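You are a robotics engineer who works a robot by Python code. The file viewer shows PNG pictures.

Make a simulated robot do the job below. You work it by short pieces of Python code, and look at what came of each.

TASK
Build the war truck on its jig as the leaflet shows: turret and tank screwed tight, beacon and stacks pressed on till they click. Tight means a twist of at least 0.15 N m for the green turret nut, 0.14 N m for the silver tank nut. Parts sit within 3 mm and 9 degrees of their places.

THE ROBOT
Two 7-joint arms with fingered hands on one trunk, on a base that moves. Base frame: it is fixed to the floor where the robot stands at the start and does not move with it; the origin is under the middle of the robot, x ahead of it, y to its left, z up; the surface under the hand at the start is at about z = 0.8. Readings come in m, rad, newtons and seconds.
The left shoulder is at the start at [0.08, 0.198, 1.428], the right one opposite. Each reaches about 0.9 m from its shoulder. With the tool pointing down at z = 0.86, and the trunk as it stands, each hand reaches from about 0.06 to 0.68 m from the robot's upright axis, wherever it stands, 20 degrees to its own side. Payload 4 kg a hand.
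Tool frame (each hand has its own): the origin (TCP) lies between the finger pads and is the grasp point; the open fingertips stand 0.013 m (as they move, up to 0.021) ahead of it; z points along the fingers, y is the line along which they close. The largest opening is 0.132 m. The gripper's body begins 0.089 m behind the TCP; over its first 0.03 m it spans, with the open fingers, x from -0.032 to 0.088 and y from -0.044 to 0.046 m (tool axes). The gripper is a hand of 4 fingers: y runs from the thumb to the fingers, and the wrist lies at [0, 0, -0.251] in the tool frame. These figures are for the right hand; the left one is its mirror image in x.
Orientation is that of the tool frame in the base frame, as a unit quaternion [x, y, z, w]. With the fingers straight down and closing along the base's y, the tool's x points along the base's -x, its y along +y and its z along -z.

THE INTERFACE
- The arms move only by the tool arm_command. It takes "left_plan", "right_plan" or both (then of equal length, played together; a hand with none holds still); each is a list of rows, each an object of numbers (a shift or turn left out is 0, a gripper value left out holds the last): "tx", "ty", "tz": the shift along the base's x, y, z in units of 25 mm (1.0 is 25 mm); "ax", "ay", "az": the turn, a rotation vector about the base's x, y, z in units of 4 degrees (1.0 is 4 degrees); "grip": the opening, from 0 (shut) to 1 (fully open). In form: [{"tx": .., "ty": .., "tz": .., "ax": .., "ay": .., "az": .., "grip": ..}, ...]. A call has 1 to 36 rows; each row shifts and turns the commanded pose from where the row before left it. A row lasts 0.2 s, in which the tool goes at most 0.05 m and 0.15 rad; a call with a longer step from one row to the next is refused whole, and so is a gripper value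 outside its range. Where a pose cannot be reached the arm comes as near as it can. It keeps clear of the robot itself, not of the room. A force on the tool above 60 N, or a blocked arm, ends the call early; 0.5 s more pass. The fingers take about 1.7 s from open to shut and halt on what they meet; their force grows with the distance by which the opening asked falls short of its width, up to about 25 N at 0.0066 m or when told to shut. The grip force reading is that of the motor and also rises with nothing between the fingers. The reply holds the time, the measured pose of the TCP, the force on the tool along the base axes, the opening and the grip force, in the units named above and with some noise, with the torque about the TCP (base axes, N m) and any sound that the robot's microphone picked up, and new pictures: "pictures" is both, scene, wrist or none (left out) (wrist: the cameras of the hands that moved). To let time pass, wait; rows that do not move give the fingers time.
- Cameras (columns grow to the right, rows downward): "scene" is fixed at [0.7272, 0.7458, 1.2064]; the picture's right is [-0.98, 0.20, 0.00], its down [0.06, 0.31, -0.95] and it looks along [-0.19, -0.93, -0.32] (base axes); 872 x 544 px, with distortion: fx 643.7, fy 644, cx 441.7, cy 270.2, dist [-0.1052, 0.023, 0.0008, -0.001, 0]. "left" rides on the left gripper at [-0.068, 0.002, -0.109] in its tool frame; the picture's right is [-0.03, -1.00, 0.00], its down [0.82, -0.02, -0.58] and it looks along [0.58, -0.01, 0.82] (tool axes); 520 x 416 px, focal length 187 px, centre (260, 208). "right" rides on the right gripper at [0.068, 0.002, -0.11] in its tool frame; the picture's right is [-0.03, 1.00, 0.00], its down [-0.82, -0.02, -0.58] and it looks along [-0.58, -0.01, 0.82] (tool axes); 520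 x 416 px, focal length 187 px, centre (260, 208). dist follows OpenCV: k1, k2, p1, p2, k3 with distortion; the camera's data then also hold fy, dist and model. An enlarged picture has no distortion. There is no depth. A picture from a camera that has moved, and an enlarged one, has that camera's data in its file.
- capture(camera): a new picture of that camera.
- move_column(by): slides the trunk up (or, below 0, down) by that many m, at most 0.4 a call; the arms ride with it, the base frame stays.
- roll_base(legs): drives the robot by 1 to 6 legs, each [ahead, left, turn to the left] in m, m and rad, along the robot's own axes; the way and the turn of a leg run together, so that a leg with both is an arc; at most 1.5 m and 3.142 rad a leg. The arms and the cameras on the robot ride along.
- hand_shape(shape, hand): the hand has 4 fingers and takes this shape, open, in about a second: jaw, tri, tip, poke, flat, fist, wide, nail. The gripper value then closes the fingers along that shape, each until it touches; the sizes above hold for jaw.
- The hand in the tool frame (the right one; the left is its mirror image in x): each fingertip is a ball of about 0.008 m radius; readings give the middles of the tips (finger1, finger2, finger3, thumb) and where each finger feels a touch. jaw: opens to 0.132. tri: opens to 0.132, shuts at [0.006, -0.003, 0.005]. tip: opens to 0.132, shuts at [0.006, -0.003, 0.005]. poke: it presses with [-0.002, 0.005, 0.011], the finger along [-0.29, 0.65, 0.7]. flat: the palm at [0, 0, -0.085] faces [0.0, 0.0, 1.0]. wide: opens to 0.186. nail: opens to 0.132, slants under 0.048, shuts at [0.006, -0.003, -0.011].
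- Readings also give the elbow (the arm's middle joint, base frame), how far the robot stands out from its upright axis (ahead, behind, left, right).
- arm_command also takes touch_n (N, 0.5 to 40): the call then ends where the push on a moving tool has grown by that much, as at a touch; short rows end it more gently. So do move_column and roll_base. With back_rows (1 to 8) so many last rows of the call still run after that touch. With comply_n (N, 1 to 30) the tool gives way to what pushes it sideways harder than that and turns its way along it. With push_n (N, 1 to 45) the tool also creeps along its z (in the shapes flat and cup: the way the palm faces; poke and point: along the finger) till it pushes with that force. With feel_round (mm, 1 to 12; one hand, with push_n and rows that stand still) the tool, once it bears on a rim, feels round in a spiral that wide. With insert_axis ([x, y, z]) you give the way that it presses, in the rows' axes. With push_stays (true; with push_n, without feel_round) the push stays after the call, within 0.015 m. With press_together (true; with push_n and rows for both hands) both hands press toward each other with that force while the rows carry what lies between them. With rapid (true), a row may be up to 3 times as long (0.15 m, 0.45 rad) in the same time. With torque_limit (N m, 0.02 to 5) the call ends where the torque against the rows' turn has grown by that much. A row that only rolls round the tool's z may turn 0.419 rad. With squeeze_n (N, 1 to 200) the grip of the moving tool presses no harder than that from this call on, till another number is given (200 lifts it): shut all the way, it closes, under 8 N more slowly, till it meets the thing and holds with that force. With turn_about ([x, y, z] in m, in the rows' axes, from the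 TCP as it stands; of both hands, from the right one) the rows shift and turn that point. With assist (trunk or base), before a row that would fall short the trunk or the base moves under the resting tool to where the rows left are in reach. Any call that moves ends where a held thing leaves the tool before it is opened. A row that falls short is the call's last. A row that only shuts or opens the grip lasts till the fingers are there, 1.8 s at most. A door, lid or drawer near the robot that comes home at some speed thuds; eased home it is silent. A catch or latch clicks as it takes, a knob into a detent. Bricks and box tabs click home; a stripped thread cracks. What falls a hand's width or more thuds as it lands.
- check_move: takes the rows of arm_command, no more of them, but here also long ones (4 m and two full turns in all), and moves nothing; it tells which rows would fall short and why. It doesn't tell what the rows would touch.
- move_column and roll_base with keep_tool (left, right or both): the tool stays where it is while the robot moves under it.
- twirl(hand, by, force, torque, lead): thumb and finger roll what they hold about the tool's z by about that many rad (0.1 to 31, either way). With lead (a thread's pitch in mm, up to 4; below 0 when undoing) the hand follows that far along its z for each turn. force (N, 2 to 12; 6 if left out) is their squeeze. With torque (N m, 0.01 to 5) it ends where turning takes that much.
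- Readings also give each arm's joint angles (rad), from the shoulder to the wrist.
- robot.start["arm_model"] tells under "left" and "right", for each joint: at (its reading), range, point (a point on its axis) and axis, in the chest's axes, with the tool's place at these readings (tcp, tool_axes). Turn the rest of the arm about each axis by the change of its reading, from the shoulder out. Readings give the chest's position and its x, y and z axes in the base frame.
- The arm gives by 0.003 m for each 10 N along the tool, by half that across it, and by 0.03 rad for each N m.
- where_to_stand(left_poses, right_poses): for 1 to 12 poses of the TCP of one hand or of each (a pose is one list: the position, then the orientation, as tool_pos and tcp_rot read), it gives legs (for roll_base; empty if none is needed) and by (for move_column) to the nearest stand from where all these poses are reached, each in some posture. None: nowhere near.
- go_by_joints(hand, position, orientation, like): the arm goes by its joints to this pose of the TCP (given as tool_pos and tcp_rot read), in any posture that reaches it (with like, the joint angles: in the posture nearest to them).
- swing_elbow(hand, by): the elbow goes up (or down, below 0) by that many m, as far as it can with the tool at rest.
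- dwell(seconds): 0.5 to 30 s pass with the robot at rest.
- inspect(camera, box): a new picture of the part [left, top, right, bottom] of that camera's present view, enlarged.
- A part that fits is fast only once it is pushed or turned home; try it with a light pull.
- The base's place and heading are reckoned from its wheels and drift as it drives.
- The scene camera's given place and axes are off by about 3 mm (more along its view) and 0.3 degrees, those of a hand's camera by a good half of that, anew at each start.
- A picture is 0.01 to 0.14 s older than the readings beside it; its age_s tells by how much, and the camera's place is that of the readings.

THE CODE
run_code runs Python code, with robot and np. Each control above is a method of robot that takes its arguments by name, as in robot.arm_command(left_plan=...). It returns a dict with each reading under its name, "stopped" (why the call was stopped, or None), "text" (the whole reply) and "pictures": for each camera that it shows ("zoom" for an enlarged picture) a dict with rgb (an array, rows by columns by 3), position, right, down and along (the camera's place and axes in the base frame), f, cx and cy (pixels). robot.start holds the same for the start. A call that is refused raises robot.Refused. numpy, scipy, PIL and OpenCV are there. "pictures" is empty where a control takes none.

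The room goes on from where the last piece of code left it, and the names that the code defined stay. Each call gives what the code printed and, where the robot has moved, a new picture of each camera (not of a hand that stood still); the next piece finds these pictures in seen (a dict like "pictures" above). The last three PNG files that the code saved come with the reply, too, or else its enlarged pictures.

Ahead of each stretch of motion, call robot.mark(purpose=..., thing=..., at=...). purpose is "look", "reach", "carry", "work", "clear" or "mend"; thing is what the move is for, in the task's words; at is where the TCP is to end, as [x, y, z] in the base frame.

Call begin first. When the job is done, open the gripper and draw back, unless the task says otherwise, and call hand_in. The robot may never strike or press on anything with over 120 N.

Request:
begin()

```text
The code runs in /workdir/runs/start0.
time: 0.0
left_tool_pos: [0.5295, 0.0012, 1.0193]
left_tcp_rot: [0.001, 1.0, 0.0, 0.0]
left_wrist_force: [0.3, -0.2, 0.5]
left_moment: [0.03, -0.02, 0.02]
left_gripper_width: 0.1318
left_grip_force: 0.0
left_shape: jaw
left_fingertips: [[-0.0178, 0.0731, 0.0057], [0.0174, 0.0744, 0.0047], [0.0184, -0.0732, 0.0052], [-0.0177, -0.0741, 0.0045]]
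left_joint angles: [-0.412, 0.194, 0.766, 0.976, 2.147, 2.513, -2.152]
left_elbow: [0.2511, 0.1214, 1.1972]
right_tool_pos: [0.3262, -0.3716, 1.0192]
right_tcp_rot: [0.0, 1.0, 0.0, 0.001]
right_wrist_force: [-0.8, -0.2, 0.1]
right_moment: [0.04, -0.01, 0.0]
right_gripper_width: 0.132
right_grip_force: 0.0
right_shape: jaw
right_fingertips: [[0.0179, 0.0743, 0.0044], [-0.0179, 0.0739, 0.0051], [-0.0182, -0.0734, 0.0049], [0.0183, -0.0742, 0.0046]]
right_joint angles: [0.62, -0.7, 1.232, 1.482, 1.99, 2.704, -0.201]
right_elbow: [0.0864, -0.2009, 1.1727]
trunk travel left (down, up): [-0.837, 0.003]
robot x, y, heading: [0.0001, 0.0015, 0.001]
stands out: [0.624, 0.275, 0.286, 0.455]
chest position: [0.0026, -0.0006, 1.4277]
chest axes: [[1.0, 0.0, -0.0018], [0.0, 1.0, 0.0008], [0.0018, -0.0008, 1.0]]
at 0 s; pictures: scene, right, left
```

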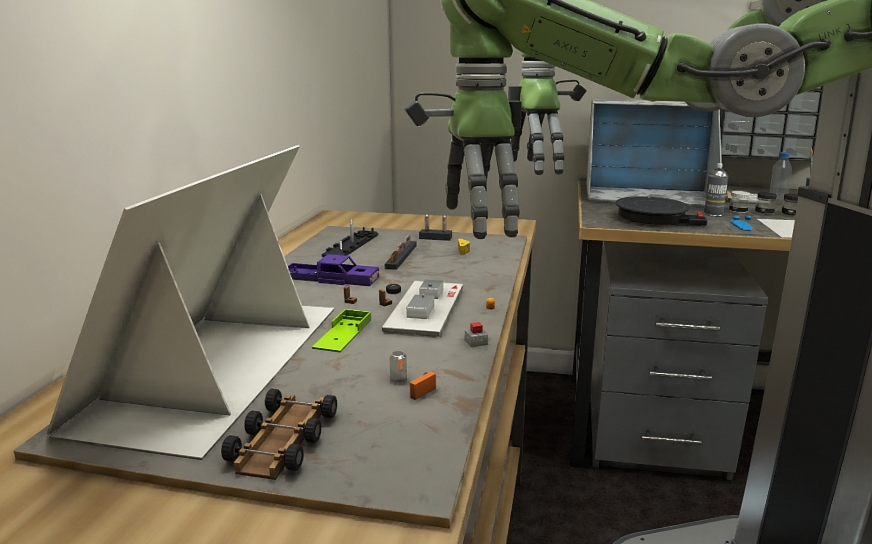

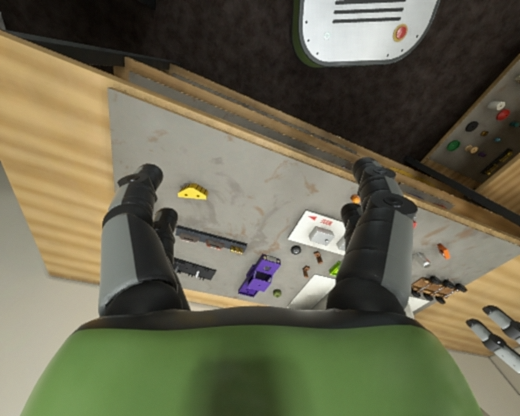

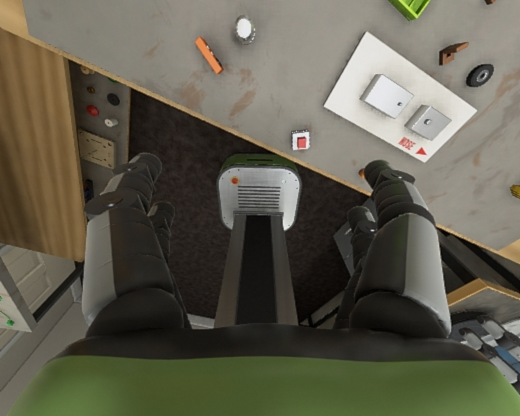

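```python
import numpy as np
from PIL import Image
print(robot.start.keys())
for k,v in robot.start['pictures'].items():
    print(k,{a:(b if a!='rgb' else b.shape) for a,b in v.items()})
print(robot.start['arm_model'])
r=robot.inspect(camera='scene',box=[270,190,550,370])
Image.fromarray(r['pictures']['zoom']['rgb']).save('a.png')
print({a:(b if a!='rgb' else b.shape) for a,b in r['pictures']['zoom'].items()})
r=robot.inspect(camera='scene',box=[200,300,520,500])
Image.fromarray(r['pictures']['zoom']['rgb']).save('b.png')
r=robot.inspect(camera='scene',box=[0,130,360,480])
Image.fromarray(r['pictures']['zoom']['rgb']).save('c.png')
```

```text
dict_keys(['stopped', 'text', 'time', 'left_tool_pos', 'left_tcp_rot', 'left_wrist_force', 'left_moment', 'left_gripper_width', 'left_grip_force', 'left_shape', 'left_fingertips', 'left_joint angles', 'left_elbow', 'right_tool_pos', 'right_tcp_rot', 'right_wrist_force', 'right_moment', 'right_gripper_width', 'right_grip_force', 'right_shape', 'right_fingertips', 'right_joint angles', 'right_elbow', 'trunk travel left (down, up)', 'robot x, y, heading', 'stands out', 'chest position', 'chest axes', 'pictures', 'arm_model'])
scene {'position': array([0.7272, 0.7458, 1.2064]), 'right': array([-0.9799,  0.1993,  0.    ]), 'down': array([ 0.0639,  0.3139, -0.9473]), 'along': array([-0.1888, -0.9283, -0.3204]), 'f': 643.7, 'cx': 441.7, 'cy': 270.2, 'fy': 644.0, 'dist': array([-0.1052,  0.023 ,  0.0008, -0.001 ,  0.    ]), 'model': 'radial', 'age_s': 0.053, 'rgb': (544, 872, 3)}
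right {'position': array([ 0.257 , -0.3704,  1.129 ]), 'right': array([0.0242, 0.9997, 0.0014]), 'down': array([ 0.8167, -0.0206,  0.5767]), 'along': array([ 0.5766, -0.0128, -0.817 ]), 'f': 186.9, 'cx': 260.0, 'cy': 208.0, 'age_s': 0.021, 'rgb': (416, 520, 3)}
left {'position': array([0.5982, 0.0023, 1.1295]), 'right': array([ 0.0248, -0.9997,  0.0011]), 'down': array([-0.8149, -0.0196,  0.5793]), 'along': array([-0.5791, -0.0152, -0.8151]), 'f': 186.9, 'cx': 260.0, 'cy': 208.0, 'age_s': 0.038, 'rgb': (416, 520, 3)}
{'left': {'at': [-0.41277, 0.19426, 0.76603, 0.97616, 2.14728, 2.51293, -2.15251], 'range': [[-1.8675, 1.8675], [-1.15192, 2.16421], [-0.45379, 1.65806], [0.03491, 2.56563], [-2.86234, 2.86234], [-2.86234, 2.86234], [-3.00197, 3.00197]], 'point': [[0.0773, 0.1988, 0.1002], [0.0775, 0.1987, 0.0001], [0.1075, 0.1856, -0.1646], [0.2526, 0.1221, -0.2311], [0.3479, 0.0803, -0.2296], [0.5253, 0.0027, -0.155], [0.5255, 0.0026, -0.225]], 'axis': [[-0.0018, 0.0008, 1.0], [-0.4011, -0.916, 0.0001], [-0.4011, -0.916, 0.0001], [-0.4011, -0.916, 0.0001], [-0.8549, 0.3743, -0.3593], [-0.4772, 0.7242, 0.4977], [-0.0029, 0.0015, 1.0]], 'slides': [False, False, False, False, False, False, False], 'tcp': [0.526, 0.0023, -0.4064], 'tool_axes': [[-1.0, 0.0, -0.0029], [0.0, 1.0, -0.0015], [0.0029, -0.0015, -1.0]]}, 'right': {'at': [0.62012, -0.699, 1.2322, 1.48196, 1.99037, 2.70352, -0.20089], 'range': [[-1.8675, 1.8675], [-1.15192, 2.16421], [-0.45379, 1.65806], [0.03491, 2.56563], [-2.86234, 2.86234], [-2.86234, 2.86234], [-3.00197, 3.00197]], 'point': [[0.0773, -0.1962, 0.1005], [0.0775, -0.1963, 0.0004], [-0.0102, -0.1336, -0.1283], [0.0847, -0.2014, -0.2544], [0.169, -0.2616, -0.2448], [0.3213, -0.3704, -0.1552], [0.3216, -0.3704, -0.2252]], 'axis': [[0.0018, -0.0008, -1.0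], [-0.5811, -0.8138, -0.0003], [-0.5811, -0.8138, -0.0003], [-0.5811, -0.8138, -0.0003], [0.7341, -0.5243, 0.4316], [0.85, -0.1733, -0.4974], [0.0031, -0.0009, -1.0]], 'slides': [False, False, False, False, False, False, False], 'tcp': [0.3221, -0.3706, -0.4066], 'tool_axes': [[-1.0, 0.0001, -0.0031], [0.0001, 1.0, -0.0009], [0.0031, -0.0009, -1.0]]}}
{'position': array([0.7272, 0.7458, 1.2064]), 'right': array([-0.9799,  0.1993,  0.    ]), 'down': array([ 0.0639,  0.3139, -0.9473]), 'along': array([-0.1888, -0.9283, -0.3204]), 'f': 1932.2, 'cx': 532.4, 'cy': 242.8, 'age_s': 0.053, 'rgb': (545, 872, 3)}
at 0 s; pictures: a.png, b.png, c.png
```

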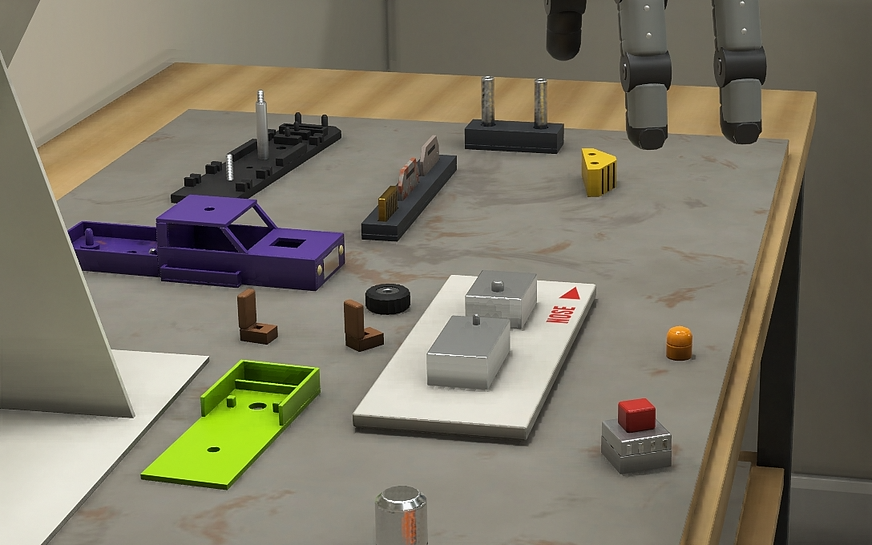

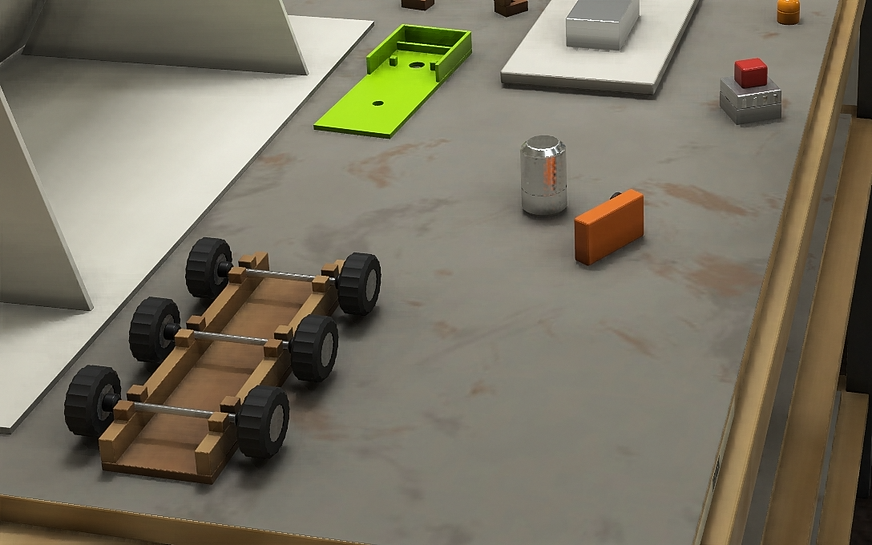

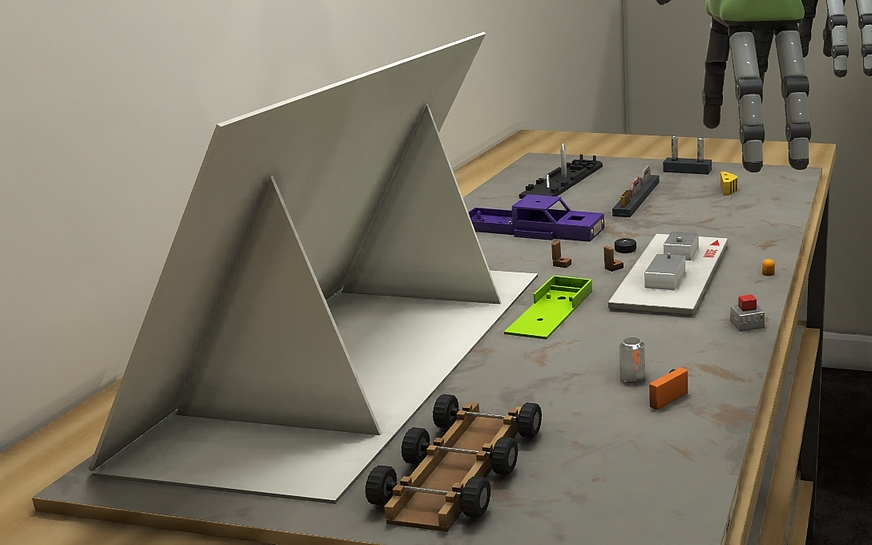

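```python
import cv2
from scipy.spatial.transform import Rotation as Rot
np.set_printoptions(precision=4,suppress=True,linewidth=150)
def ray(cam,u,v):
    f=cam['f']; fy=cam.get('fy',f)
    if 'dist' in cam and cam['dist'] is not None:
        K=np.array([[f,0,cam['cx']],[0,fy,cam['cy']],[0,0,1]])
        p=cv2.undistortPoints(np.array([[[u,v]]],float),K,np.array(cam['dist']))[0,0]
    else:
        p=[(u-cam['cx'])/f,(v-cam['cy'])/fy]
    d=np.array(cam['right'])*p[0]+np.array(cam['down'])*p[1]+np.array(cam['along'])
    return np.array(cam['position']),d/np.linalg.norm(d)
def onz(cam,u,v,z):
    o,d=ray(cam,u,v); return o+d*(z-o[2])/d[2]
def tri(*obs):
    A=np.zeros((3,3));b=np.zeros(3);rs=[]
    for cam,u,v in obs:
        o,d=ray(cam,u,v);M=np.eye(3)-np.outer(d,d);A+=M;b+=M@o;rs.append((o,M))
    p=np.linalg.solve(A,b)
    return p,[round(float(np.linalg.norm(M@(p-o))),4) for o,M in rs]
def proj(cam,P):
    P=np.array(P,float)-cam['position']
    x=P@cam['right'];y=P@cam['down'];z=P@cam['along']
    x=x/z;y=y/z
    if 'dist' in cam:
        k1,k2,p1,p2,k3=cam['dist'];r2=x*x+y*y;g=1+k1*r2+k2*r2*r2
        x,y=x*g+2*p1*x*y+p2*(r2+2*x*x),y*g+p1*(r2+2*y*y)+2*p2*x*y
    return np.stack([cam['cx']+cam['f']*x,cam['cy']+cam.get('fy',cam['f'])*y],-1)
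def zoom(camera,box,name=None):
    r=robot.inspect(camera=camera,box=[int(b) for b in box]);z=r['pictures']['zoom']
    if name: Image.fromarray(z['rgb']).save(name)
    return z
S0=robot.start['pictures']['scene'];L0=robot.start['pictures']['left'];R0=robot.start['pictures']['right']
zl=zoom('left',[280,0,520,192],'a.png')
zl2=zoom('left',[160,0,400,192],'b.png')
zr=zoom('right',[150,170,370,330],'c.png')
print(tri((S0,490,303),(L0,362,173)))
print(tri((S0,476,326),(L0,301,142)))
print(tri((S0,398,354),(L0,244,27)))
for n,(u,v) in dict(a=(50,435),b=(203,457),c=(333,309),mat1=(15,458),mat2=(450,522),mat3=(527,238),mat4=(327,226)).items(): print(n,onz(S0,u,v,0.8))
```

```text
(array([ 0.4606, -0.1816,  0.825 ]), [0.0013, 0.0013])
(array([ 0.5154, -0.062 ,  0.8409]), [0.0018, 0.0018])
(array([0.638 , 0.0209, 0.8498]), [0.0024, 0.0024])
a [1.0468 0.0575 0.8   ]
b [0.8634 0.1301 0.8   ]
c [ 0.7067 -0.2692  0.8   ]
mat1 [1.0697 0.1001 0.8   ]
mat2 [0.6243 0.2784 0.8   ]
mat3 [ 0.2474 -0.6206  0.8   ]
mat4 [ 0.6985 -0.8242  0.8   ]
at 0 s; pictures: a.png, b.png, c.png
```

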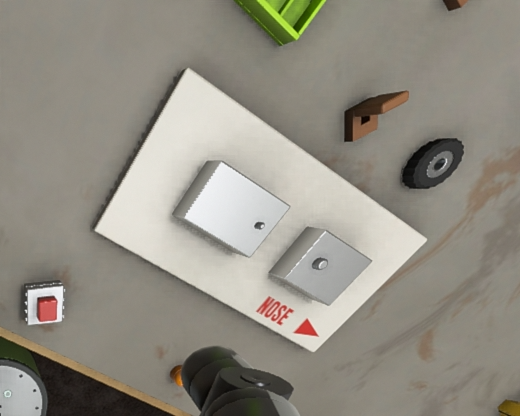

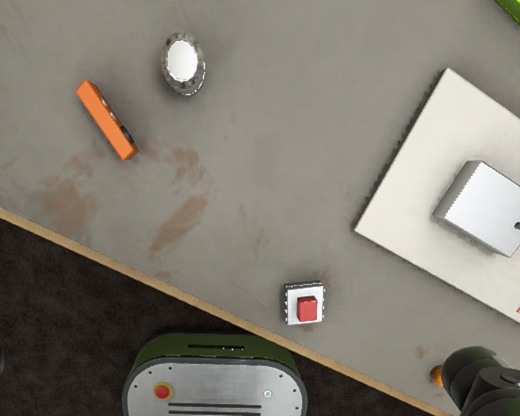

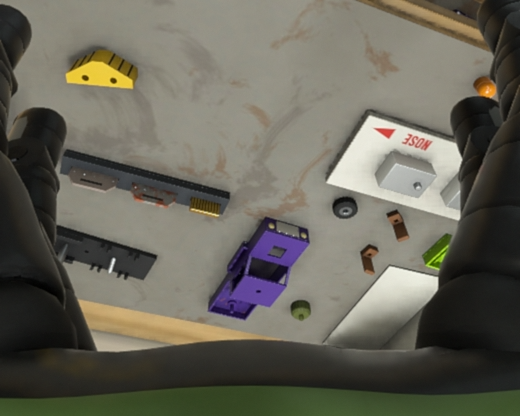

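```python
zm=0.812
a=onz(S0,450,522,zm);b=onz(S0,527,238,zm)
d=(a-b)[:2];d/=np.linalg.norm(d);V=np.array([d[0],d[1],0]);U=np.array([d[1],-d[0],0]);print(U,V,np.degrees(np.arctan2(U[1],U[0])))
def uv(p): return np.array([p@U,p@V,p[2]])
for n,(u,v) in dict(a=(50,435),b=(203,457),c=(333,309),mat1=(15,456),mat2=(450,520),mat3=(527,238),mat4=(327,226),tfar=(322,211),tnear=(536,220),tl=(0,420)).items(): print(n,uv(onz(S0,u,v,zm)))
def onv(cam,u,v,val):
    o,d=ray(cam,u,v); return o+d*(val-o@V)/(d@V)
va=onz(S0,50,435,zm)@V; vc=onz(S0,333,309,zm)@V
print('top',uv(onv(S0,125,208,va)),uv(onv(S0,298,147,vc)))
p=onz(S0,550,372,0);print('wall base',uv(p)); print('corner',uv(onv(S0,391,100,p@V)))
print('leg',uv(onz(S0,520,445,0)), 'desk leg',uv(onz(S0,583,465,0)),uv(onz(S0,735,478,0)))
for n,(u,v) in dict(b1=(260,153),b2=(225,165),b3=(298,168)).items(): print(n,onz(L0,u,v,0.2),onz(L0,u,v,0.3),onz(L0,u,v,0.1))
zoom('scene',[480,220,872,544],'a.png')
zoom('left',[0,0,260,208],'b.png')
zoom('right',[260,0,520,208],'c.png')
```

```text
[ 0.9222 -0.3866  0.    ] [0.3866 0.9222 0.    ] -22.743738416980676
a [0.9266 0.4728 0.812 ]
b [0.7352 0.469  0.812 ]
c [0.7448 0.0529 0.812 ]
mat1 [0.934  0.5165 0.812 ]
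mat2 [0.466  0.5094 0.812 ]
mat3 [ 0.4656 -0.434   0.812 ]
mat4 [ 0.9457 -0.447   0.812 ]
tfar [ 1.0151 -0.5918  0.812 ]
tnear [ 0.4551 -0.6042  0.812 ]
tl [1.0097 0.4611 0.812 ]
top [0.7771 0.4728 1.0761] [0.7868 0.0529 1.0733]
wall base [ 0.405  -1.3677  0.    ]
corner [ 1.0365 -1.3677  1.0473]
leg [ 0.4805 -0.835   0.    ] desk leg [ 0.2777 -0.7608  0.    ] [-0.1837 -0.7686  0.    ]
b1 [ 0.2782 -0.0066  0.2   ] [ 0.3126 -0.0056  0.3   ] [ 0.2438 -0.0076  0.1   ]
b2 [0.2099 0.1753 0.2   ] [0.2517 0.1567 0.3   ] [0.1681 0.1939 0.1   ]
b3 [ 0.2025 -0.2098  0.2   ] [ 0.2451 -0.187   0.3   ] [ 0.16   -0.2326  0.1   ]
at 0 s; pictures: a.png, b.png, c.png
```

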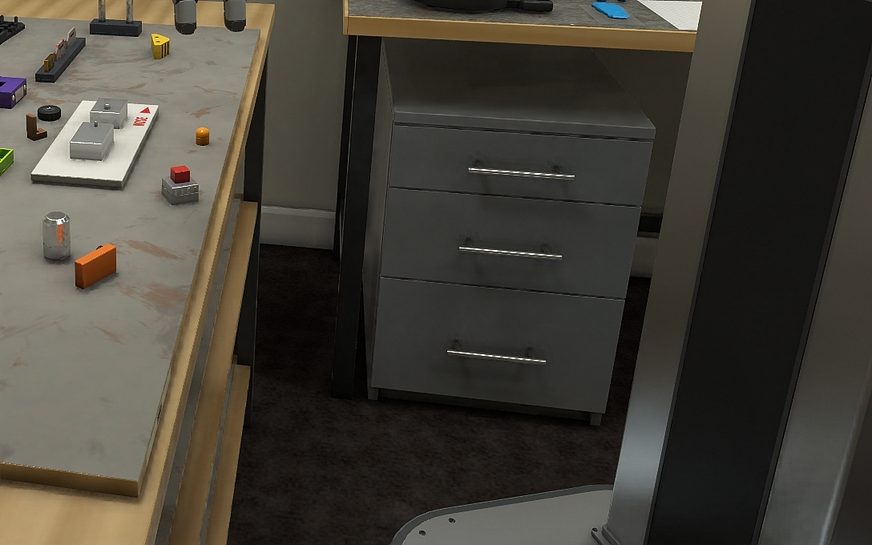

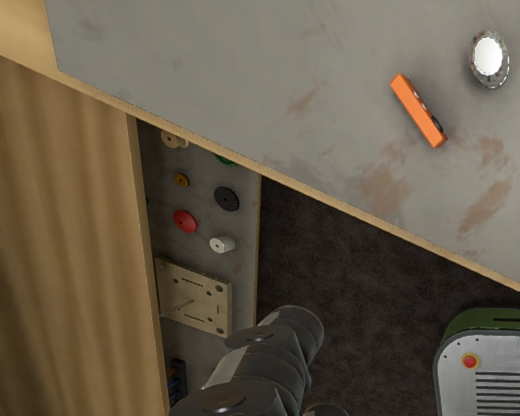

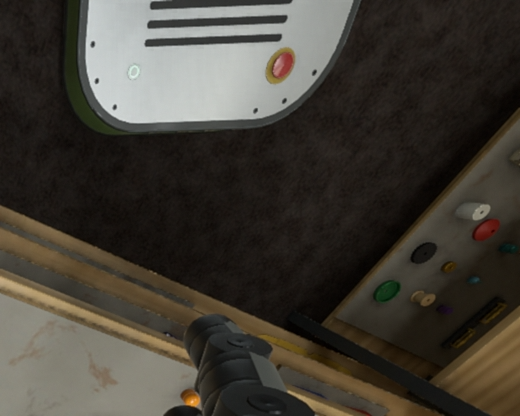

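```python
zl=zoom('left',[0,0,260,208]); zr=zoom('right',[260,0,520,208])
# white gear, red gear, black gear
for a,b in [((221,244),(475,211)),((184,221),(487,229)),((227,199),(423,252)),((181,180),(449,267))]:
    p,e=tri((zl,*a),(zr,*b));print(p,uv(p),e)
for u,v in [(128,113),(160,380)]: print('wood edge',[uv(onz(zl,u,v,z)) for z in (0.8,0.7,0.5)])
for u,v in [(261,180),(256,320)]: print('shelf edge',[uv(onz(zl,u,v,z)) for z in (0.8,0.5,0.2)])
for a,b in [((470,361),(281,64))]:
    p,e=tri((zl,*a),(zr,*b));print('estop',p,uv(p),e)
zoom('left',[0,150,260,358],'a.png')
zoom('left',[260,150,520,358],'b.png')
zoom('left',[180,130,340,258],'c.png')
```

```text
[0.3953 0.7172 0.1568] [0.0873 0.8142 0.1568] [0.0021, 0.0021]
[0.4389 0.803  0.1302] [0.0943 0.9102 0.1302] [0.0023, 0.0023]
[0.4878 0.6798 0.1313] [0.187  0.8155 0.1313] [0.0023, 0.0023]
[0.5238 0.7627 0.1371] [0.1882 0.9059 0.1371] [0.0017, 0.0017]
wood edge [array([0.4599, 0.4867, 0.8   ]), array([0.4324, 0.5636, 0.7   ]), array([0.3772, 0.7174, 0.5   ])]
wood edge [array([0.2293, 0.4876, 0.8   ]), array([0.1318, 0.5647, 0.7   ]), array([-0.0634,  0.719 ,  0.5   ])]
shelf edge [array([0.4554, 0.4019, 0.8   ]), array([0.3685, 0.5554, 0.5   ]), array([0.2816, 0.7088, 0.2   ])]
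shelf edge [array([0.3369, 0.4014, 0.8   ]), array([0.1421, 0.5544, 0.5   ]), array([-0.0526,  0.7073,  0.2   ])]
estop [0.1442 0.1216 0.2463] [0.086  0.1679 0.2463] [0.0004, 0.0004]
at 0 s; pictures: a.png, b.png, c.png
```

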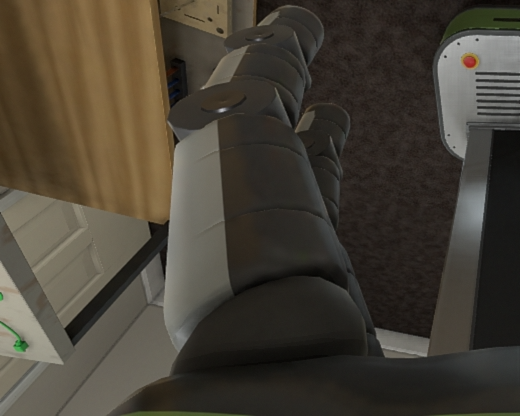

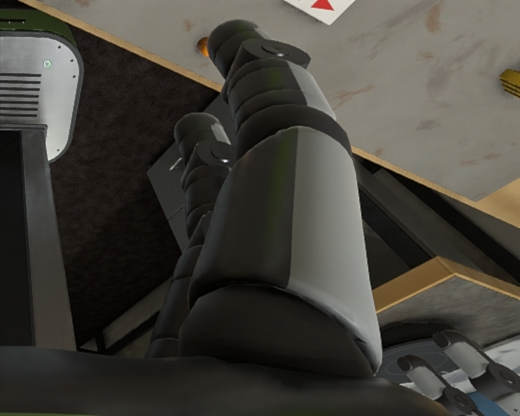

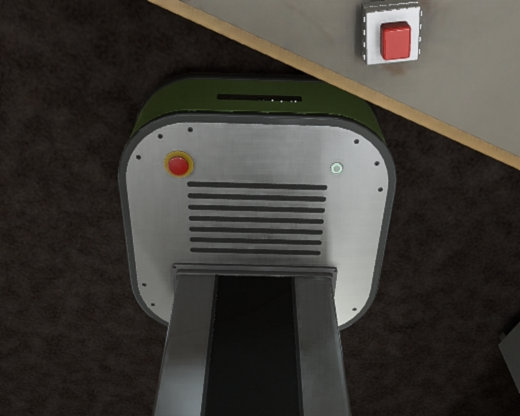

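```python
zc=zoom('left',[180,130,340,258])
print(onz(zc,258,113,0.245),onz(zc,258,75,0.03),onz(zc,258,75,0.1),onz(zc,120,160,0.245),onz(zc,396,180,0.245))
# shelves under table
zs=zoom('scene',[480,220,872,544])
AM=robot.start['arm_model']
def fk(side,q):
    m=AM[side];R=np.eye(3);t=np.zeros(3);pts=[]
    for i in range(7):
        a=np.array(m['axis'][i]);p=np.array(m['point'][i])
        pts.append(R@p+t)
        Ri=Rot.from_rotvec(a/np.linalg.norm(a)*(q[i]-m['at'][i])).as_matrix()
        t=R@(p-Ri@p)+t;R=R@Ri
    return R@np.array(m['tcp'])+t, R@np.array(m['tool_axes']).T, np.array(pts)
print(fk('left',AM['left']['at']))
from scipy.optimize import least_squares
def ik(side,p,Rm,q0=None,w=1e-3):
    m=AM[side];rg=np.array(m['range']);q0=np.array(m['at'] if q0 is None else q0)
    def f(q):
        pp,RR,_=fk(side,q)
        return np.r_[pp-p,0.2*Rot.from_matrix(RR@Rm.T).as_rotvec(),w*(q-q0)]
    s=least_squares(f,np.clip(q0,rg[:,0]+.031,rg[:,1]-.031),bounds=(rg[:,0]+.03,rg[:,1]-.03))
    return s.x,np.linalg.norm(s.fun[:6])
Rdown=Rot.from_quat([0,1,0,0]).as_matrix()
for tilt in (0,15,25,35):
  for cu,cz in ((0.95,1.2),(0.95,1.15),(0.97,1.2)):
    Rm=Rot.from_euler('y',-tilt,degrees=True).as_matrix()@Rdown
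    cam=np.array([cu-0.15,0.21,cz-1.428]);p=cam-Rm@np.array([-0.068,0.002,-0.109])
    q,e=ik('left',p,Rm);print(tilt,cu,cz,p+[0.15,0.05,1.428],q,round(e,4))
```

```text
[ 0.234  -0.0046  0.245 ] [ 0.219  -0.0046  0.03  ] [ 0.2432 -0.0041  0.1   ] [0.1489 0.2156 0.245 ] [ 0.1235 -0.2342  0.245 ]
(array([ 0.526 ,  0.0023, -0.4064]), array([[-1.    ,  0.    ,  0.0029],
       [ 0.    ,  1.    , -0.0015],
       [-0.0029, -0.0015, -1.    ]]), array([[ 0.0773,  0.1988,  0.1002],
       [ 0.0775,  0.1987,  0.0001],
       [ 0.1075,  0.1856, -0.1646],
       [ 0.2526,  0.1221, -0.2311],
       [ 0.3479,  0.0803, -0.2296],
       [ 0.5253,  0.0027, -0.155 ],
       [ 0.5255,  0.0026, -0.225 ]]))
0 0.95 1.2 [0.882 0.258 1.091] [ 0.0141  1.4345 -0.2081  0.3292  2.5561  1.847  -2.1696] 0.0083
0 0.95 1.15 [0.882 0.258 1.041] [ 0.0142  1.3585 -0.2094  0.329   2.6169  1.7141 -2.1088] 0.0136
0 0.97 1.2 [0.902 0.258 1.091] [ 0.0137  1.4366 -0.2099  0.3288  2.5872  1.7807 -2.1381] 0.0208
15 0.95 1.2 [0.9125 0.258  1.0771] [ 0.015   1.0231  0.1656  0.5239  2.606   1.7477 -2.1245] 0.0
15 0.95 1.15 [0.9125 0.258  1.0271] [ 0.015   1.0821  0.0298  0.4514  2.6885  1.5517 -2.0427] 0.0001
15 0.97 1.2 [0.9325 0.258  1.0771] [ 0.0145  1.3865 -0.1956  0.3344  2.7099  1.4964 -2.0207] 0.0014
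25 0.95 1.2 [0.9344 0.258  1.0725] [ 0.0155  0.8586  0.2625  0.6373  2.6807  1.5783 -2.0535] 0.0
25 0.95 1.15 [0.9344 0.258  1.0225] [ 0.0155  0.8877  0.162   0.572   2.7475  1.4044 -1.988 ] 0.0
25 0.97 1.2 [0.9544 0.258  1.0725] [ 0.015   1.0463  0.1035  0.5093  2.7298  1.4513 -2.0045] 0.0
35 0.95 1.2 [0.9568 0.258  1.0717] [ 0.0159  0.7536  0.297   0.7134  2.7649  1.3642 -1.974 ] 0.0
35 0.95 1.15 [0.9568 0.258  1.0217] [ 0.016   0.7827  0.2006  0.6423  2.8239  1.1936 -1.9173] 0.0
35 0.97 1.2 [0.9768 0.258  1.0717] [ 0.0154  0.9073  0.1778  0.5983  2.7997  1.2643 -1.9396] 0.0
at 0 s; pictures: 016_zoom.png, 017_zoom.png
```

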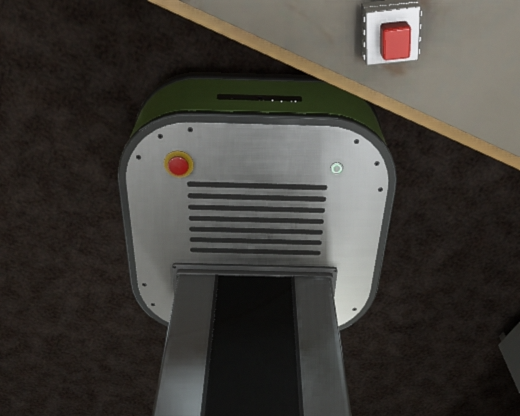

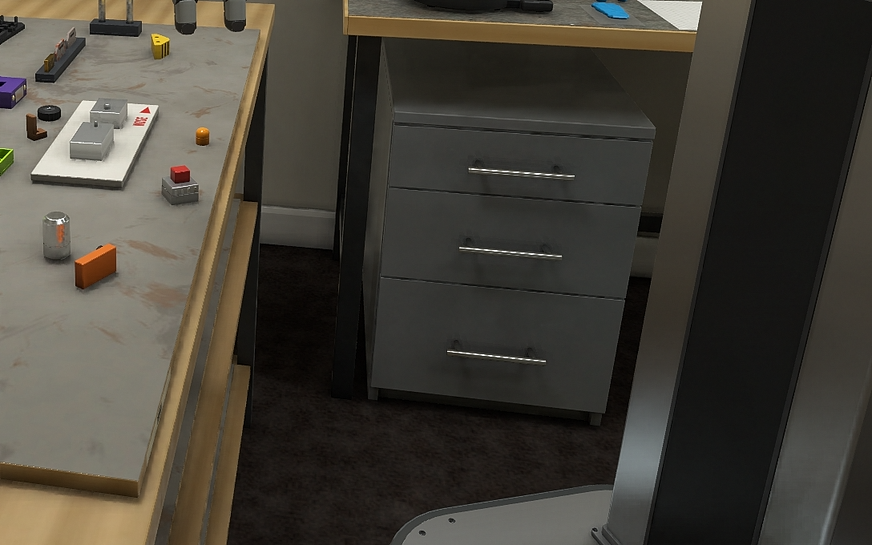

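```python
# keep enlarged tiles of the start views for later measuring
T0={}
for cam,W,H,bw,bh in (('left',520,416,130,104),('right',520,416,130,104)):
    T0[cam]=[]
for box in ([280,0,400,96],[360,30,480,126],[400,0,520,96],[180,0,300,96],[260,100,380,196]):
    T0['left'].append(zoom('left',box))
for box in ([160,170,260,250],[160,215,260,295],[225,230,325,310],[280,195,380,275],[380,220,480,300]):
    T0['right'].append(zoom('right',box))
th=np.arctan2(U[1],U[0])
disp=0.168*U+0.04*V
al=Rot.from_euler('z',-th/2).apply(disp)/np.sinc(th/2/np.pi)
print(al,th)
robot.mark(purpose='look',thing='leaflet',at=list(0.70*U+0.04*V+[0,0,1.02]))
r=robot.roll_base(legs=[[float(al[0]),float(al[1]),float(th)]])
print(r['text'])
```

```text
[0.1737 0.0061 0.    ] -0.39695311958863577
time: 3.0
left_tool_pos: [0.655, -0.2299, 1.0178]
left_tcp_rot: [0.195, 0.981, 0.002, -0.001]
left_wrist_force: [0.4, 0.1, 1.4]
left_moment: [-0.01, 0.02, 0.01]
left_gripper_width: 0.1318
left_grip_force: 0.0
left_shape: jaw
left_fingertips: [[-0.0178, 0.0731, 0.0057], [0.0174, 0.0744, 0.0047], [0.0184, -0.0732, 0.0052], [-0.0177, -0.0741, 0.0045]]
left_joint angles: [-0.412, 0.188, 0.796, 0.949, 2.149, 2.512, -2.152]
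left_elbow: [0.4463, -0.0133, 1.1966]
right_tool_pos: [0.3263, -0.4959, 1.0172]
right_tcp_rot: [0.194, 0.981, 0.002, -0.001]
right_wrist_force: [0.5, -0.1, -0.3]
right_moment: [0.03, 0.0, 0.02]
right_gripper_width: 0.132
right_grip_force: 0.0
right_shape: jaw
right_fingertips: [[0.0179, 0.0743, 0.0044], [-0.0179, 0.0739, 0.0051], [-0.0182, -0.0734, 0.0049], [0.0183, -0.0742, 0.0046]]
right_joint angles: [0.618, -0.674, 1.204, 1.503, 1.934, 2.766, -0.257]
right_elbow: [0.1668, -0.249, 1.1688]
trunk travel left (down, up): [-0.834, 0.006]
robot x, y, heading: [0.1644, -0.024, -0.395]
stands out: [0.627, 0.275, 0.285, 0.456]
chest position: [0.1679, -0.0295, 1.4236]
chest axes: [[0.924, -0.3824, -0.0036], [0.3824, 0.924, 0.0012], [0.0029, -0.0025, 1.0]]
at 3 s; pictures: scene, right, left, 025_zoom.png, 026_zoom.png, 027_zoom.png
```

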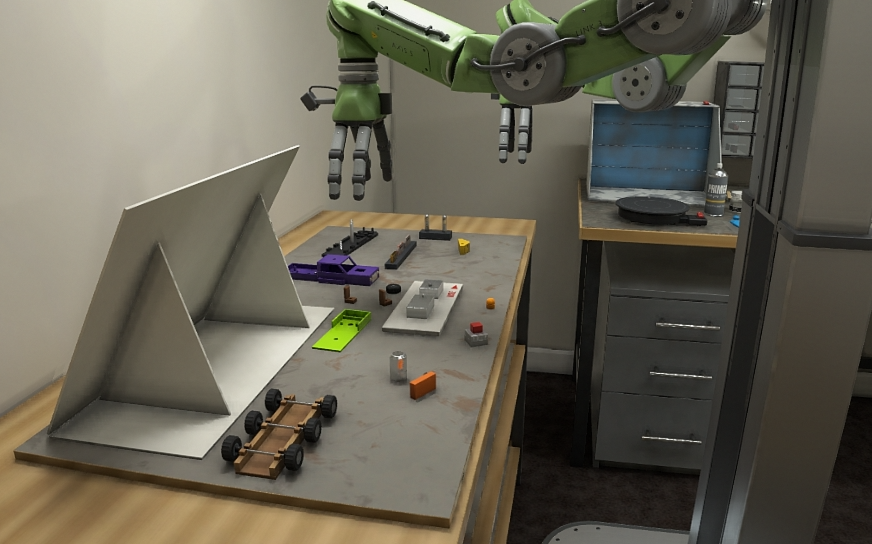

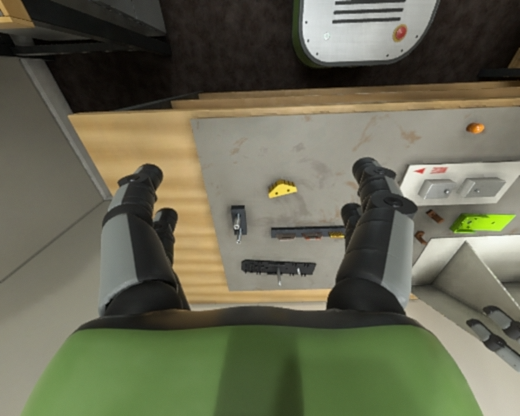

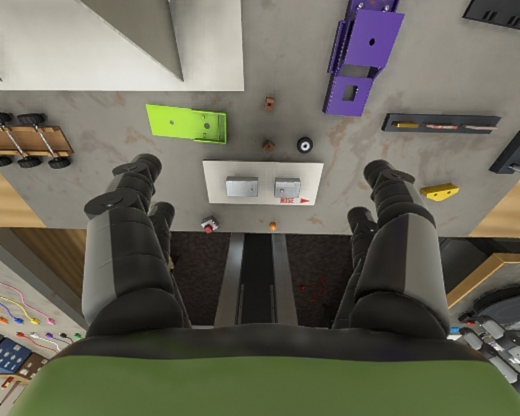

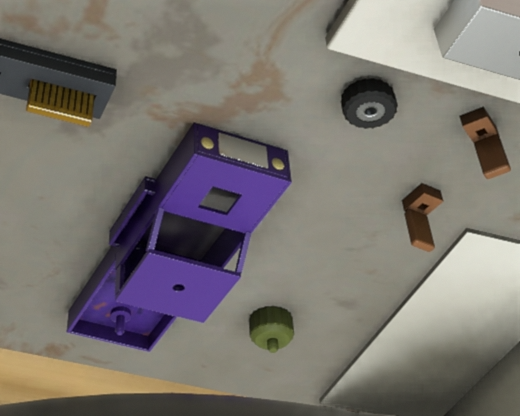

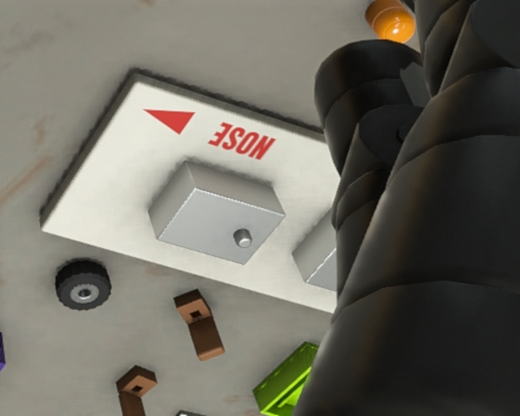

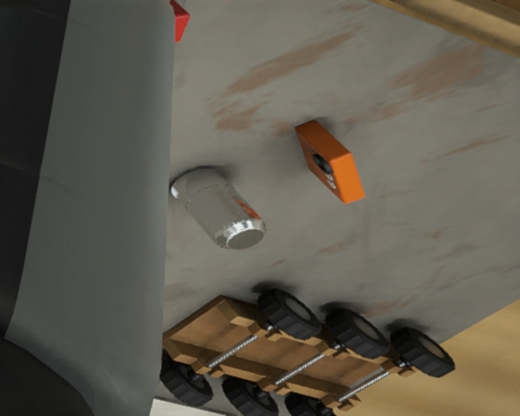

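```python
last=r
B=np.array([U,V,[0,0,1.]]).T   # table axes -> base
def tb(p): return B@np.array(p,float)
def bt(p): return B.T@np.array(p,float)
def Rt(yaw=0,tilt=0,roll=0):
    # tool orientation in table axes: fingers down, yaw about z, tilt (fingers forward +u), roll about u
    return Rot.from_euler('x',roll,degrees=True).as_matrix()@Rot.from_euler('y',-tilt,degrees=True).as_matrix()@Rot.from_euler('z',yaw,degrees=True).as_matrix()@Rdown
def pose(h,rr=None):
    rr=rr or last
    return bt(rr[h+'_tool_pos']), B.T@Rot.from_quat(rr[h+'_tcp_rot']).as_matrix()
def tcam(c):
    c=dict(c)
    for k in ('position','right','down','along'): c[k]=bt(c[k])
    return c
def tz(camera,box,name=None): return tcam(zoom(camera,box,name))
def show(rr=None,hs=('left','right')):
    rr=rr or last
    print('t',rr['time'],'stopped:',rr['stopped'])
    for h in hs:
        p,R=pose(h,rr);e=Rot.from_matrix(R@Rdown.T).as_euler('zyx',degrees=True)
        print(h,p,'yaw,pitch,roll',e.round(1),'F',bt(rr[h+'_wrist_force']).round(1),'M',bt(rr[h+'_moment']).round(2),'w',rr[h+'_gripper_width'],'gf',rr[h+'_grip_force'],'q',np.array(rr[h+'_joint angles']).round(2))
def path(p0,R0,wps,speed=0.035,wspeed=0.12,rad=0.04,n=None,ease=True):
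    # wps: list of (pos,R or None); corners rounded; returns list of poses
    P=[np.array(p0,float)];Rs=[R0]
    for p,R in wps:
        P.append(np.array(p,float));Rs.append(Rs[-1] if R is None else R)
    dp=[];dr=[]
    def lerp(i,t):
        return P[i]+(P[i+1]-P[i])*t, Rot.from_rotvec(Rot.from_matrix(Rs[i+1]@Rs[i].T).as_rotvec()*t).as_matrix()@Rs[i]
    L=[np.linalg.norm(P[i+1]-P[i]) for i in range(len(P)-1)]
    rads=rad if hasattr(rad,'__len__') else [rad]*len(P)
    cut=[0]+[min(rads[i-1],0.5*L[i-1],0.5*L[i]) for i in range(1,len(P)-1)]+[0]
    S=[]
    for i in range(len(P)-1):
        a=cut[i]/L[i] if L[i]>1e-9 else 0;b=1-(cut[i+1]/L[i] if L[i]>1e-9 else 0)
        for t in np.linspace(a,b,40): S.append(lerp(i,t))
        if i<len(P)-2 and cut[i+1]>0:
            pa,Ra=lerp(i,b);pb,Rb=lerp(i+1,cut[i+1]/L[i+1])
            for t in np.linspace(0,1,20)[1:-1]:
                S.append(((1-t)**2*pa+2*t*(1-t)*P[i+1]+t*t*pb,Rot.from_rotvec(Rot.from_matrix(Rb@Ra.T).as_rotvec()*t).as_matrix()@Ra))
    c=[0]
    for (pa,Ra),(pb,Rb) in zip(S[:-1],S[1:]):
        c.append(c[-1]+max(np.linalg.norm(pb-pa)/speed,Rot.from_matrix(Rb@Ra.T).magnitude()/wspeed)+1e-9)
    c=np.array(c);tot=c[-1]
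    if n is None: n=max(1,int(np.ceil(tot+(2 if ease and tot>1.5 else 0)-1e-3)))
    w=np.ones(n)
    if ease and n>=5: w[0]=w[-1]=0.3;w[1]=w[-2]=0.72
    elif ease and n>=3: w[0]=w[-1]=0.55
    s=np.cumsum(w)/w.sum()*tot;out=[]
    for x in s:
        i=min(max(np.searchsorted(c,x)-1,0),len(S)-2);t=min(1,(x-c[i])/(c[i+1]-c[i]))
        (pa,Ra),(pb,Rb)=S[i],S[i+1]
        out.append((pa+(pb-pa)*t,Rot.from_rotvec(Rot.from_matrix(Rb@Ra.T).as_rotvec()*t).as_matrix()@Ra))
    out[-1]=(P[-1],Rs[-1])
    return out
def rows_of(p0,R0,poses,grip=None,grip_at=0):
    rows=[];p,R=p0,R0
    for i,(pn,Rn) in enumerate(poses):
        d=tb(pn-p)/0.025;a=np.degrees(tb(Rot.from_matrix(Rn@R.T).as_rotvec()))/4
        row=dict(tx=float(d[0]),ty=float(d[1]),tz=float(d[2]),ax=float(a[0]),ay=float(a[1]),az=float(a[2]))
        if grip is not None and i>=min(grip_at,len(poses)-1): row['grip']=float(grip)
        rows.append(row);p,R=pn,Rn
    return rows
def plan(h,wps,grip=None,grip_at=0,**k):
    p0,R0=pose(h);return rows_of(p0,R0,path(p0,R0,wps,**k),grip,grip_at)
def run(h,rows,**k):
    global last
    last=robot.arm_command(**{h+'_plan':rows},**k);show(hs=(h,))
    extra=[l for l in last['text'].split('\n') if not l.startswith(('left_','right_','time','trunk','robot x','stands','chest'))]
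    if extra: print(extra)
    return last
def chk(h,rows):
    print(robot.check_move(**{h+'_plan':rows})['text'])
def mark(purpose,thing,at): robot.mark(purpose=purpose,thing=thing,at=[float(x) for x in tb(at)])
show()
V1={}
V1['Lfull']=tcam(seen['left']);V1['Rfull']=tcam(seen['right'])
V1['jig']=tz('left',[195,125,335,237],'a.png')
V1['floor']=tz('left',[135,80,255,176],'b.png')
V1['seats']=tz('left',[240,85,330,157],'c.png')
V1['body']=tz('left',[285,0,435,120])
V1['rack']=tz('left',[370,95,520,215])
V1['frame']=tz('left',[0,95,100,175])
V1['eng']=tz('left',[195,180,285,252])
V1['Rstack']=tz('right',[215,170,305,242]);V1['Rrack']=tz('right',[260,195,350,267]);V1['Rchas']=tz('right',[235,230,325,302]);V1['Rjig']=tz('right',[400,110,520,206]);V1['Rfloor']=tz('right',[410,170,520,258])
Rl=Rt(0,8)
pl=np.array([0.945,0.26,1.225])-Rl@np.array([-0.068,0.002,-0.109]);print(pl)
rows=plan('left',[([0.71,0.13,1.135],Rt(0,3)),(pl,Rl)],rad=0.06)
print(len(rows));chk('left',rows)
```

```text
t 3.0 stopped: None
left [0.693  0.0412 1.0178] yaw,pitch,roll [0.3 0.2 0.2] F [0.3 0.2 1.4] M [-0.02  0.01  0.01] w 0.1318 gf 0.0 q [-0.41  0.19  0.8   0.95  2.15  2.51 -2.15]
right [ 0.4926 -0.3312  1.0172] yaw,pitch,roll [0.4 0.2 0.2] F [ 0.5  0.1 -0.3] M [0.03 0.01 0.02] w 0.132 gf 0.0 q [ 0.62 -0.67  1.2   1.5   1.93  2.77 -0.26]
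[0.8928 0.258  1.1076]
13
every row is in reach
left fingertips at the last pose, as now bent (base frame): [[0.968, -0.044, 1.107], [0.935, -0.03, 1.102], [0.877, -0.167, 1.102], [0.91, -0.18, 1.107]]
at 3 s; pictures: scene, a.png, b.png, c.png
```

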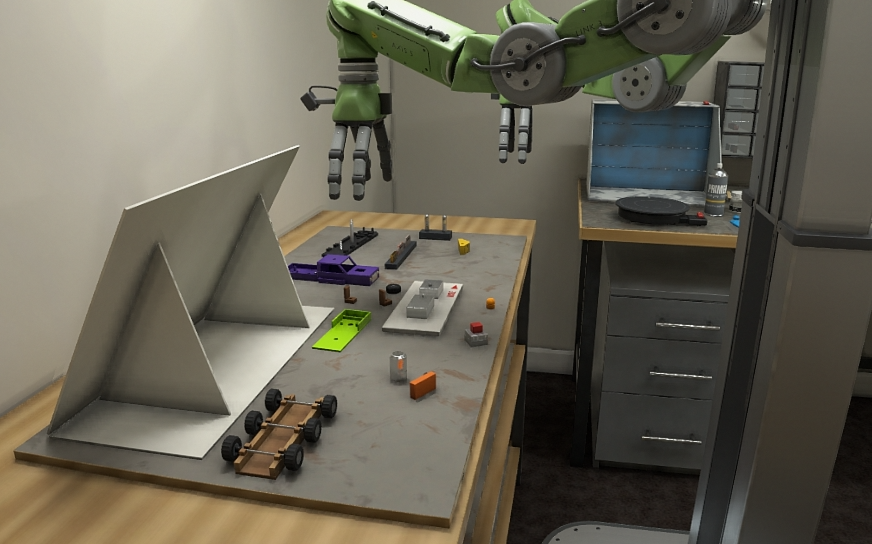

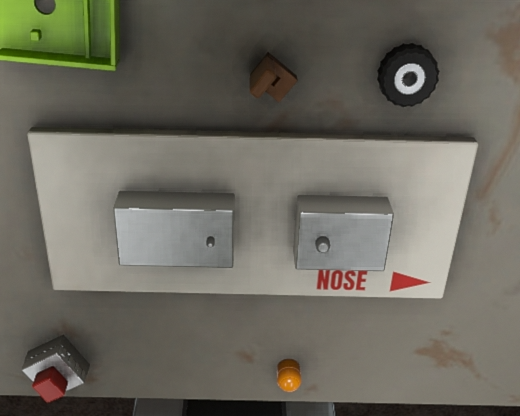

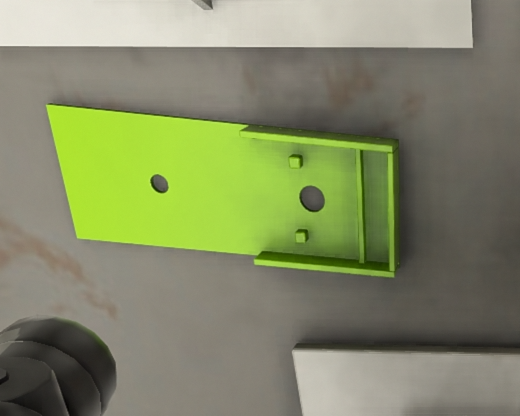

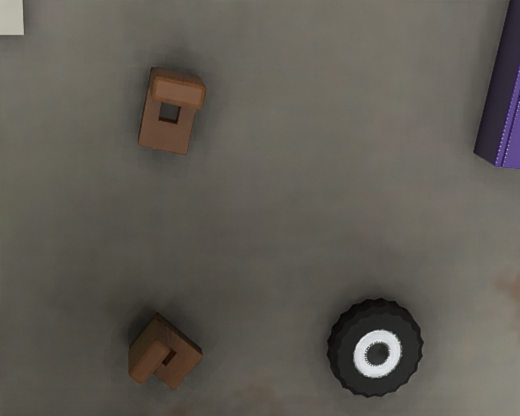

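```python
mark('look','leaflet',pl)
run('left',rows)
```

```text
t 6.2 stopped: None
left [0.8901 0.2583 1.109 ] yaw,pitch,roll [-0.  -7.6 -0.1] F [ 0.2 -0.   0.6] M [-0.01 -0.01 -0.02] w 0.1318 gf 0.1 q [ 0.03  0.94  0.43  0.43  2.47  2.03 -2.28]
["left joints allow a turn about the tool's z of: [0.698, -5.236]"]
at 6 s; pictures: scene, left
```

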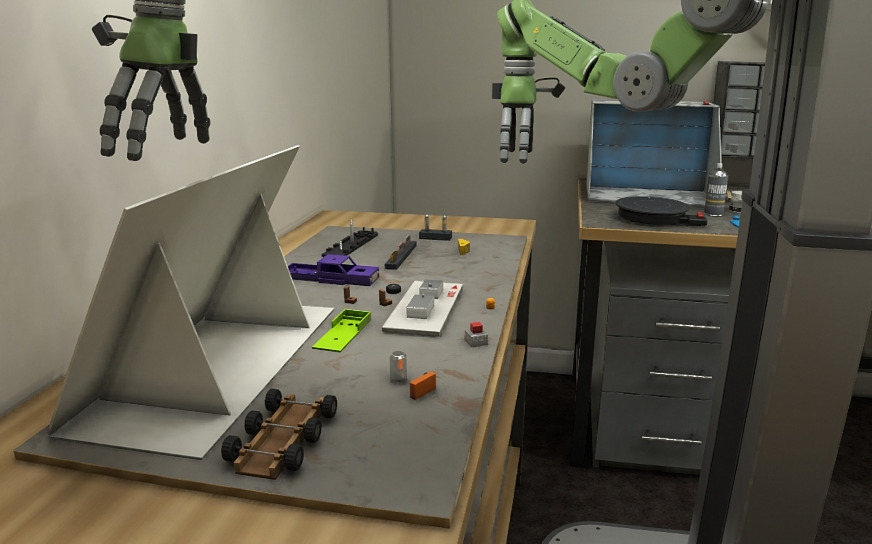

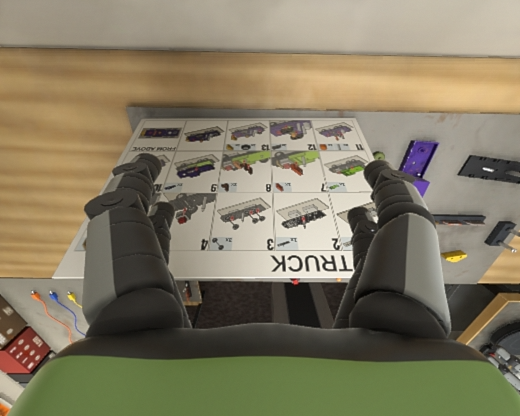

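```python
def tiles(camera,x0,y0,x1,y1,w=86,h=69,step=0.9):
    out=[]
    for y in np.arange(y0,y1,h*step):
        for x in np.arange(x0,x1,w*step):
            x=min(x,520-w);y=min(y,416-h)
            out.append(tz(camera,[x,y,x+w,y+h]))
    return out
def mosaic(ts,O,ex,ey,W,H,res):
    gx,gy=np.meshgrid(np.arange(int(W/res))*res,np.arange(int(H/res))*res)
    P=np.array(O)+gx[...,None]*np.array(ex)+gy[...,None]*np.array(ey)
    acc=np.zeros(P.shape);ws=np.zeros(P.shape[:2])
    for t in ts:
        q=proj(t,P).astype(np.float32);h,w=t['rgb'].shape[:2]
        wt=np.clip(np.minimum(np.minimum(q[...,0],w-1-q[...,0]),np.minimum(q[...,1],h-1-q[...,1])),0,20)
        wt=wt*((P-t['position'])@t['along']>0)
        if wt.max()<=0: continue
        im=cv2.remap(t['rgb'],q[...,0]-0.5,q[...,1]-0.5,cv2.INTER_CUBIC)
        acc+=im*wt[...,None];ws+=wt
    return (acc/np.maximum(ws,1e-6)[...,None]).astype(np.uint8)
LF1=tiles('left',90,110,400,280)
print(len(LF1))
top=np.array([0.782,0.045,1.075]);bot=np.array([0.935,0.045,0.812]);ey=(bot-top)/np.linalg.norm(bot-top)
M=mosaic(LF1,top-ey*0.01-[0,0.01,0],[0,1,0],ey,0.46,0.33,0.00028)
Image.fromarray(M).save('a.png');print(M.shape)
V1['nut_l']=tz('left',[365,130,445,194],'b.png')
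V1['chas_l']=tz('left',[440,135,520,199],'c.png')
```

```text
15
(1178, 1642, 3)
at 6 s; pictures: a.png, b.png, c.png
```

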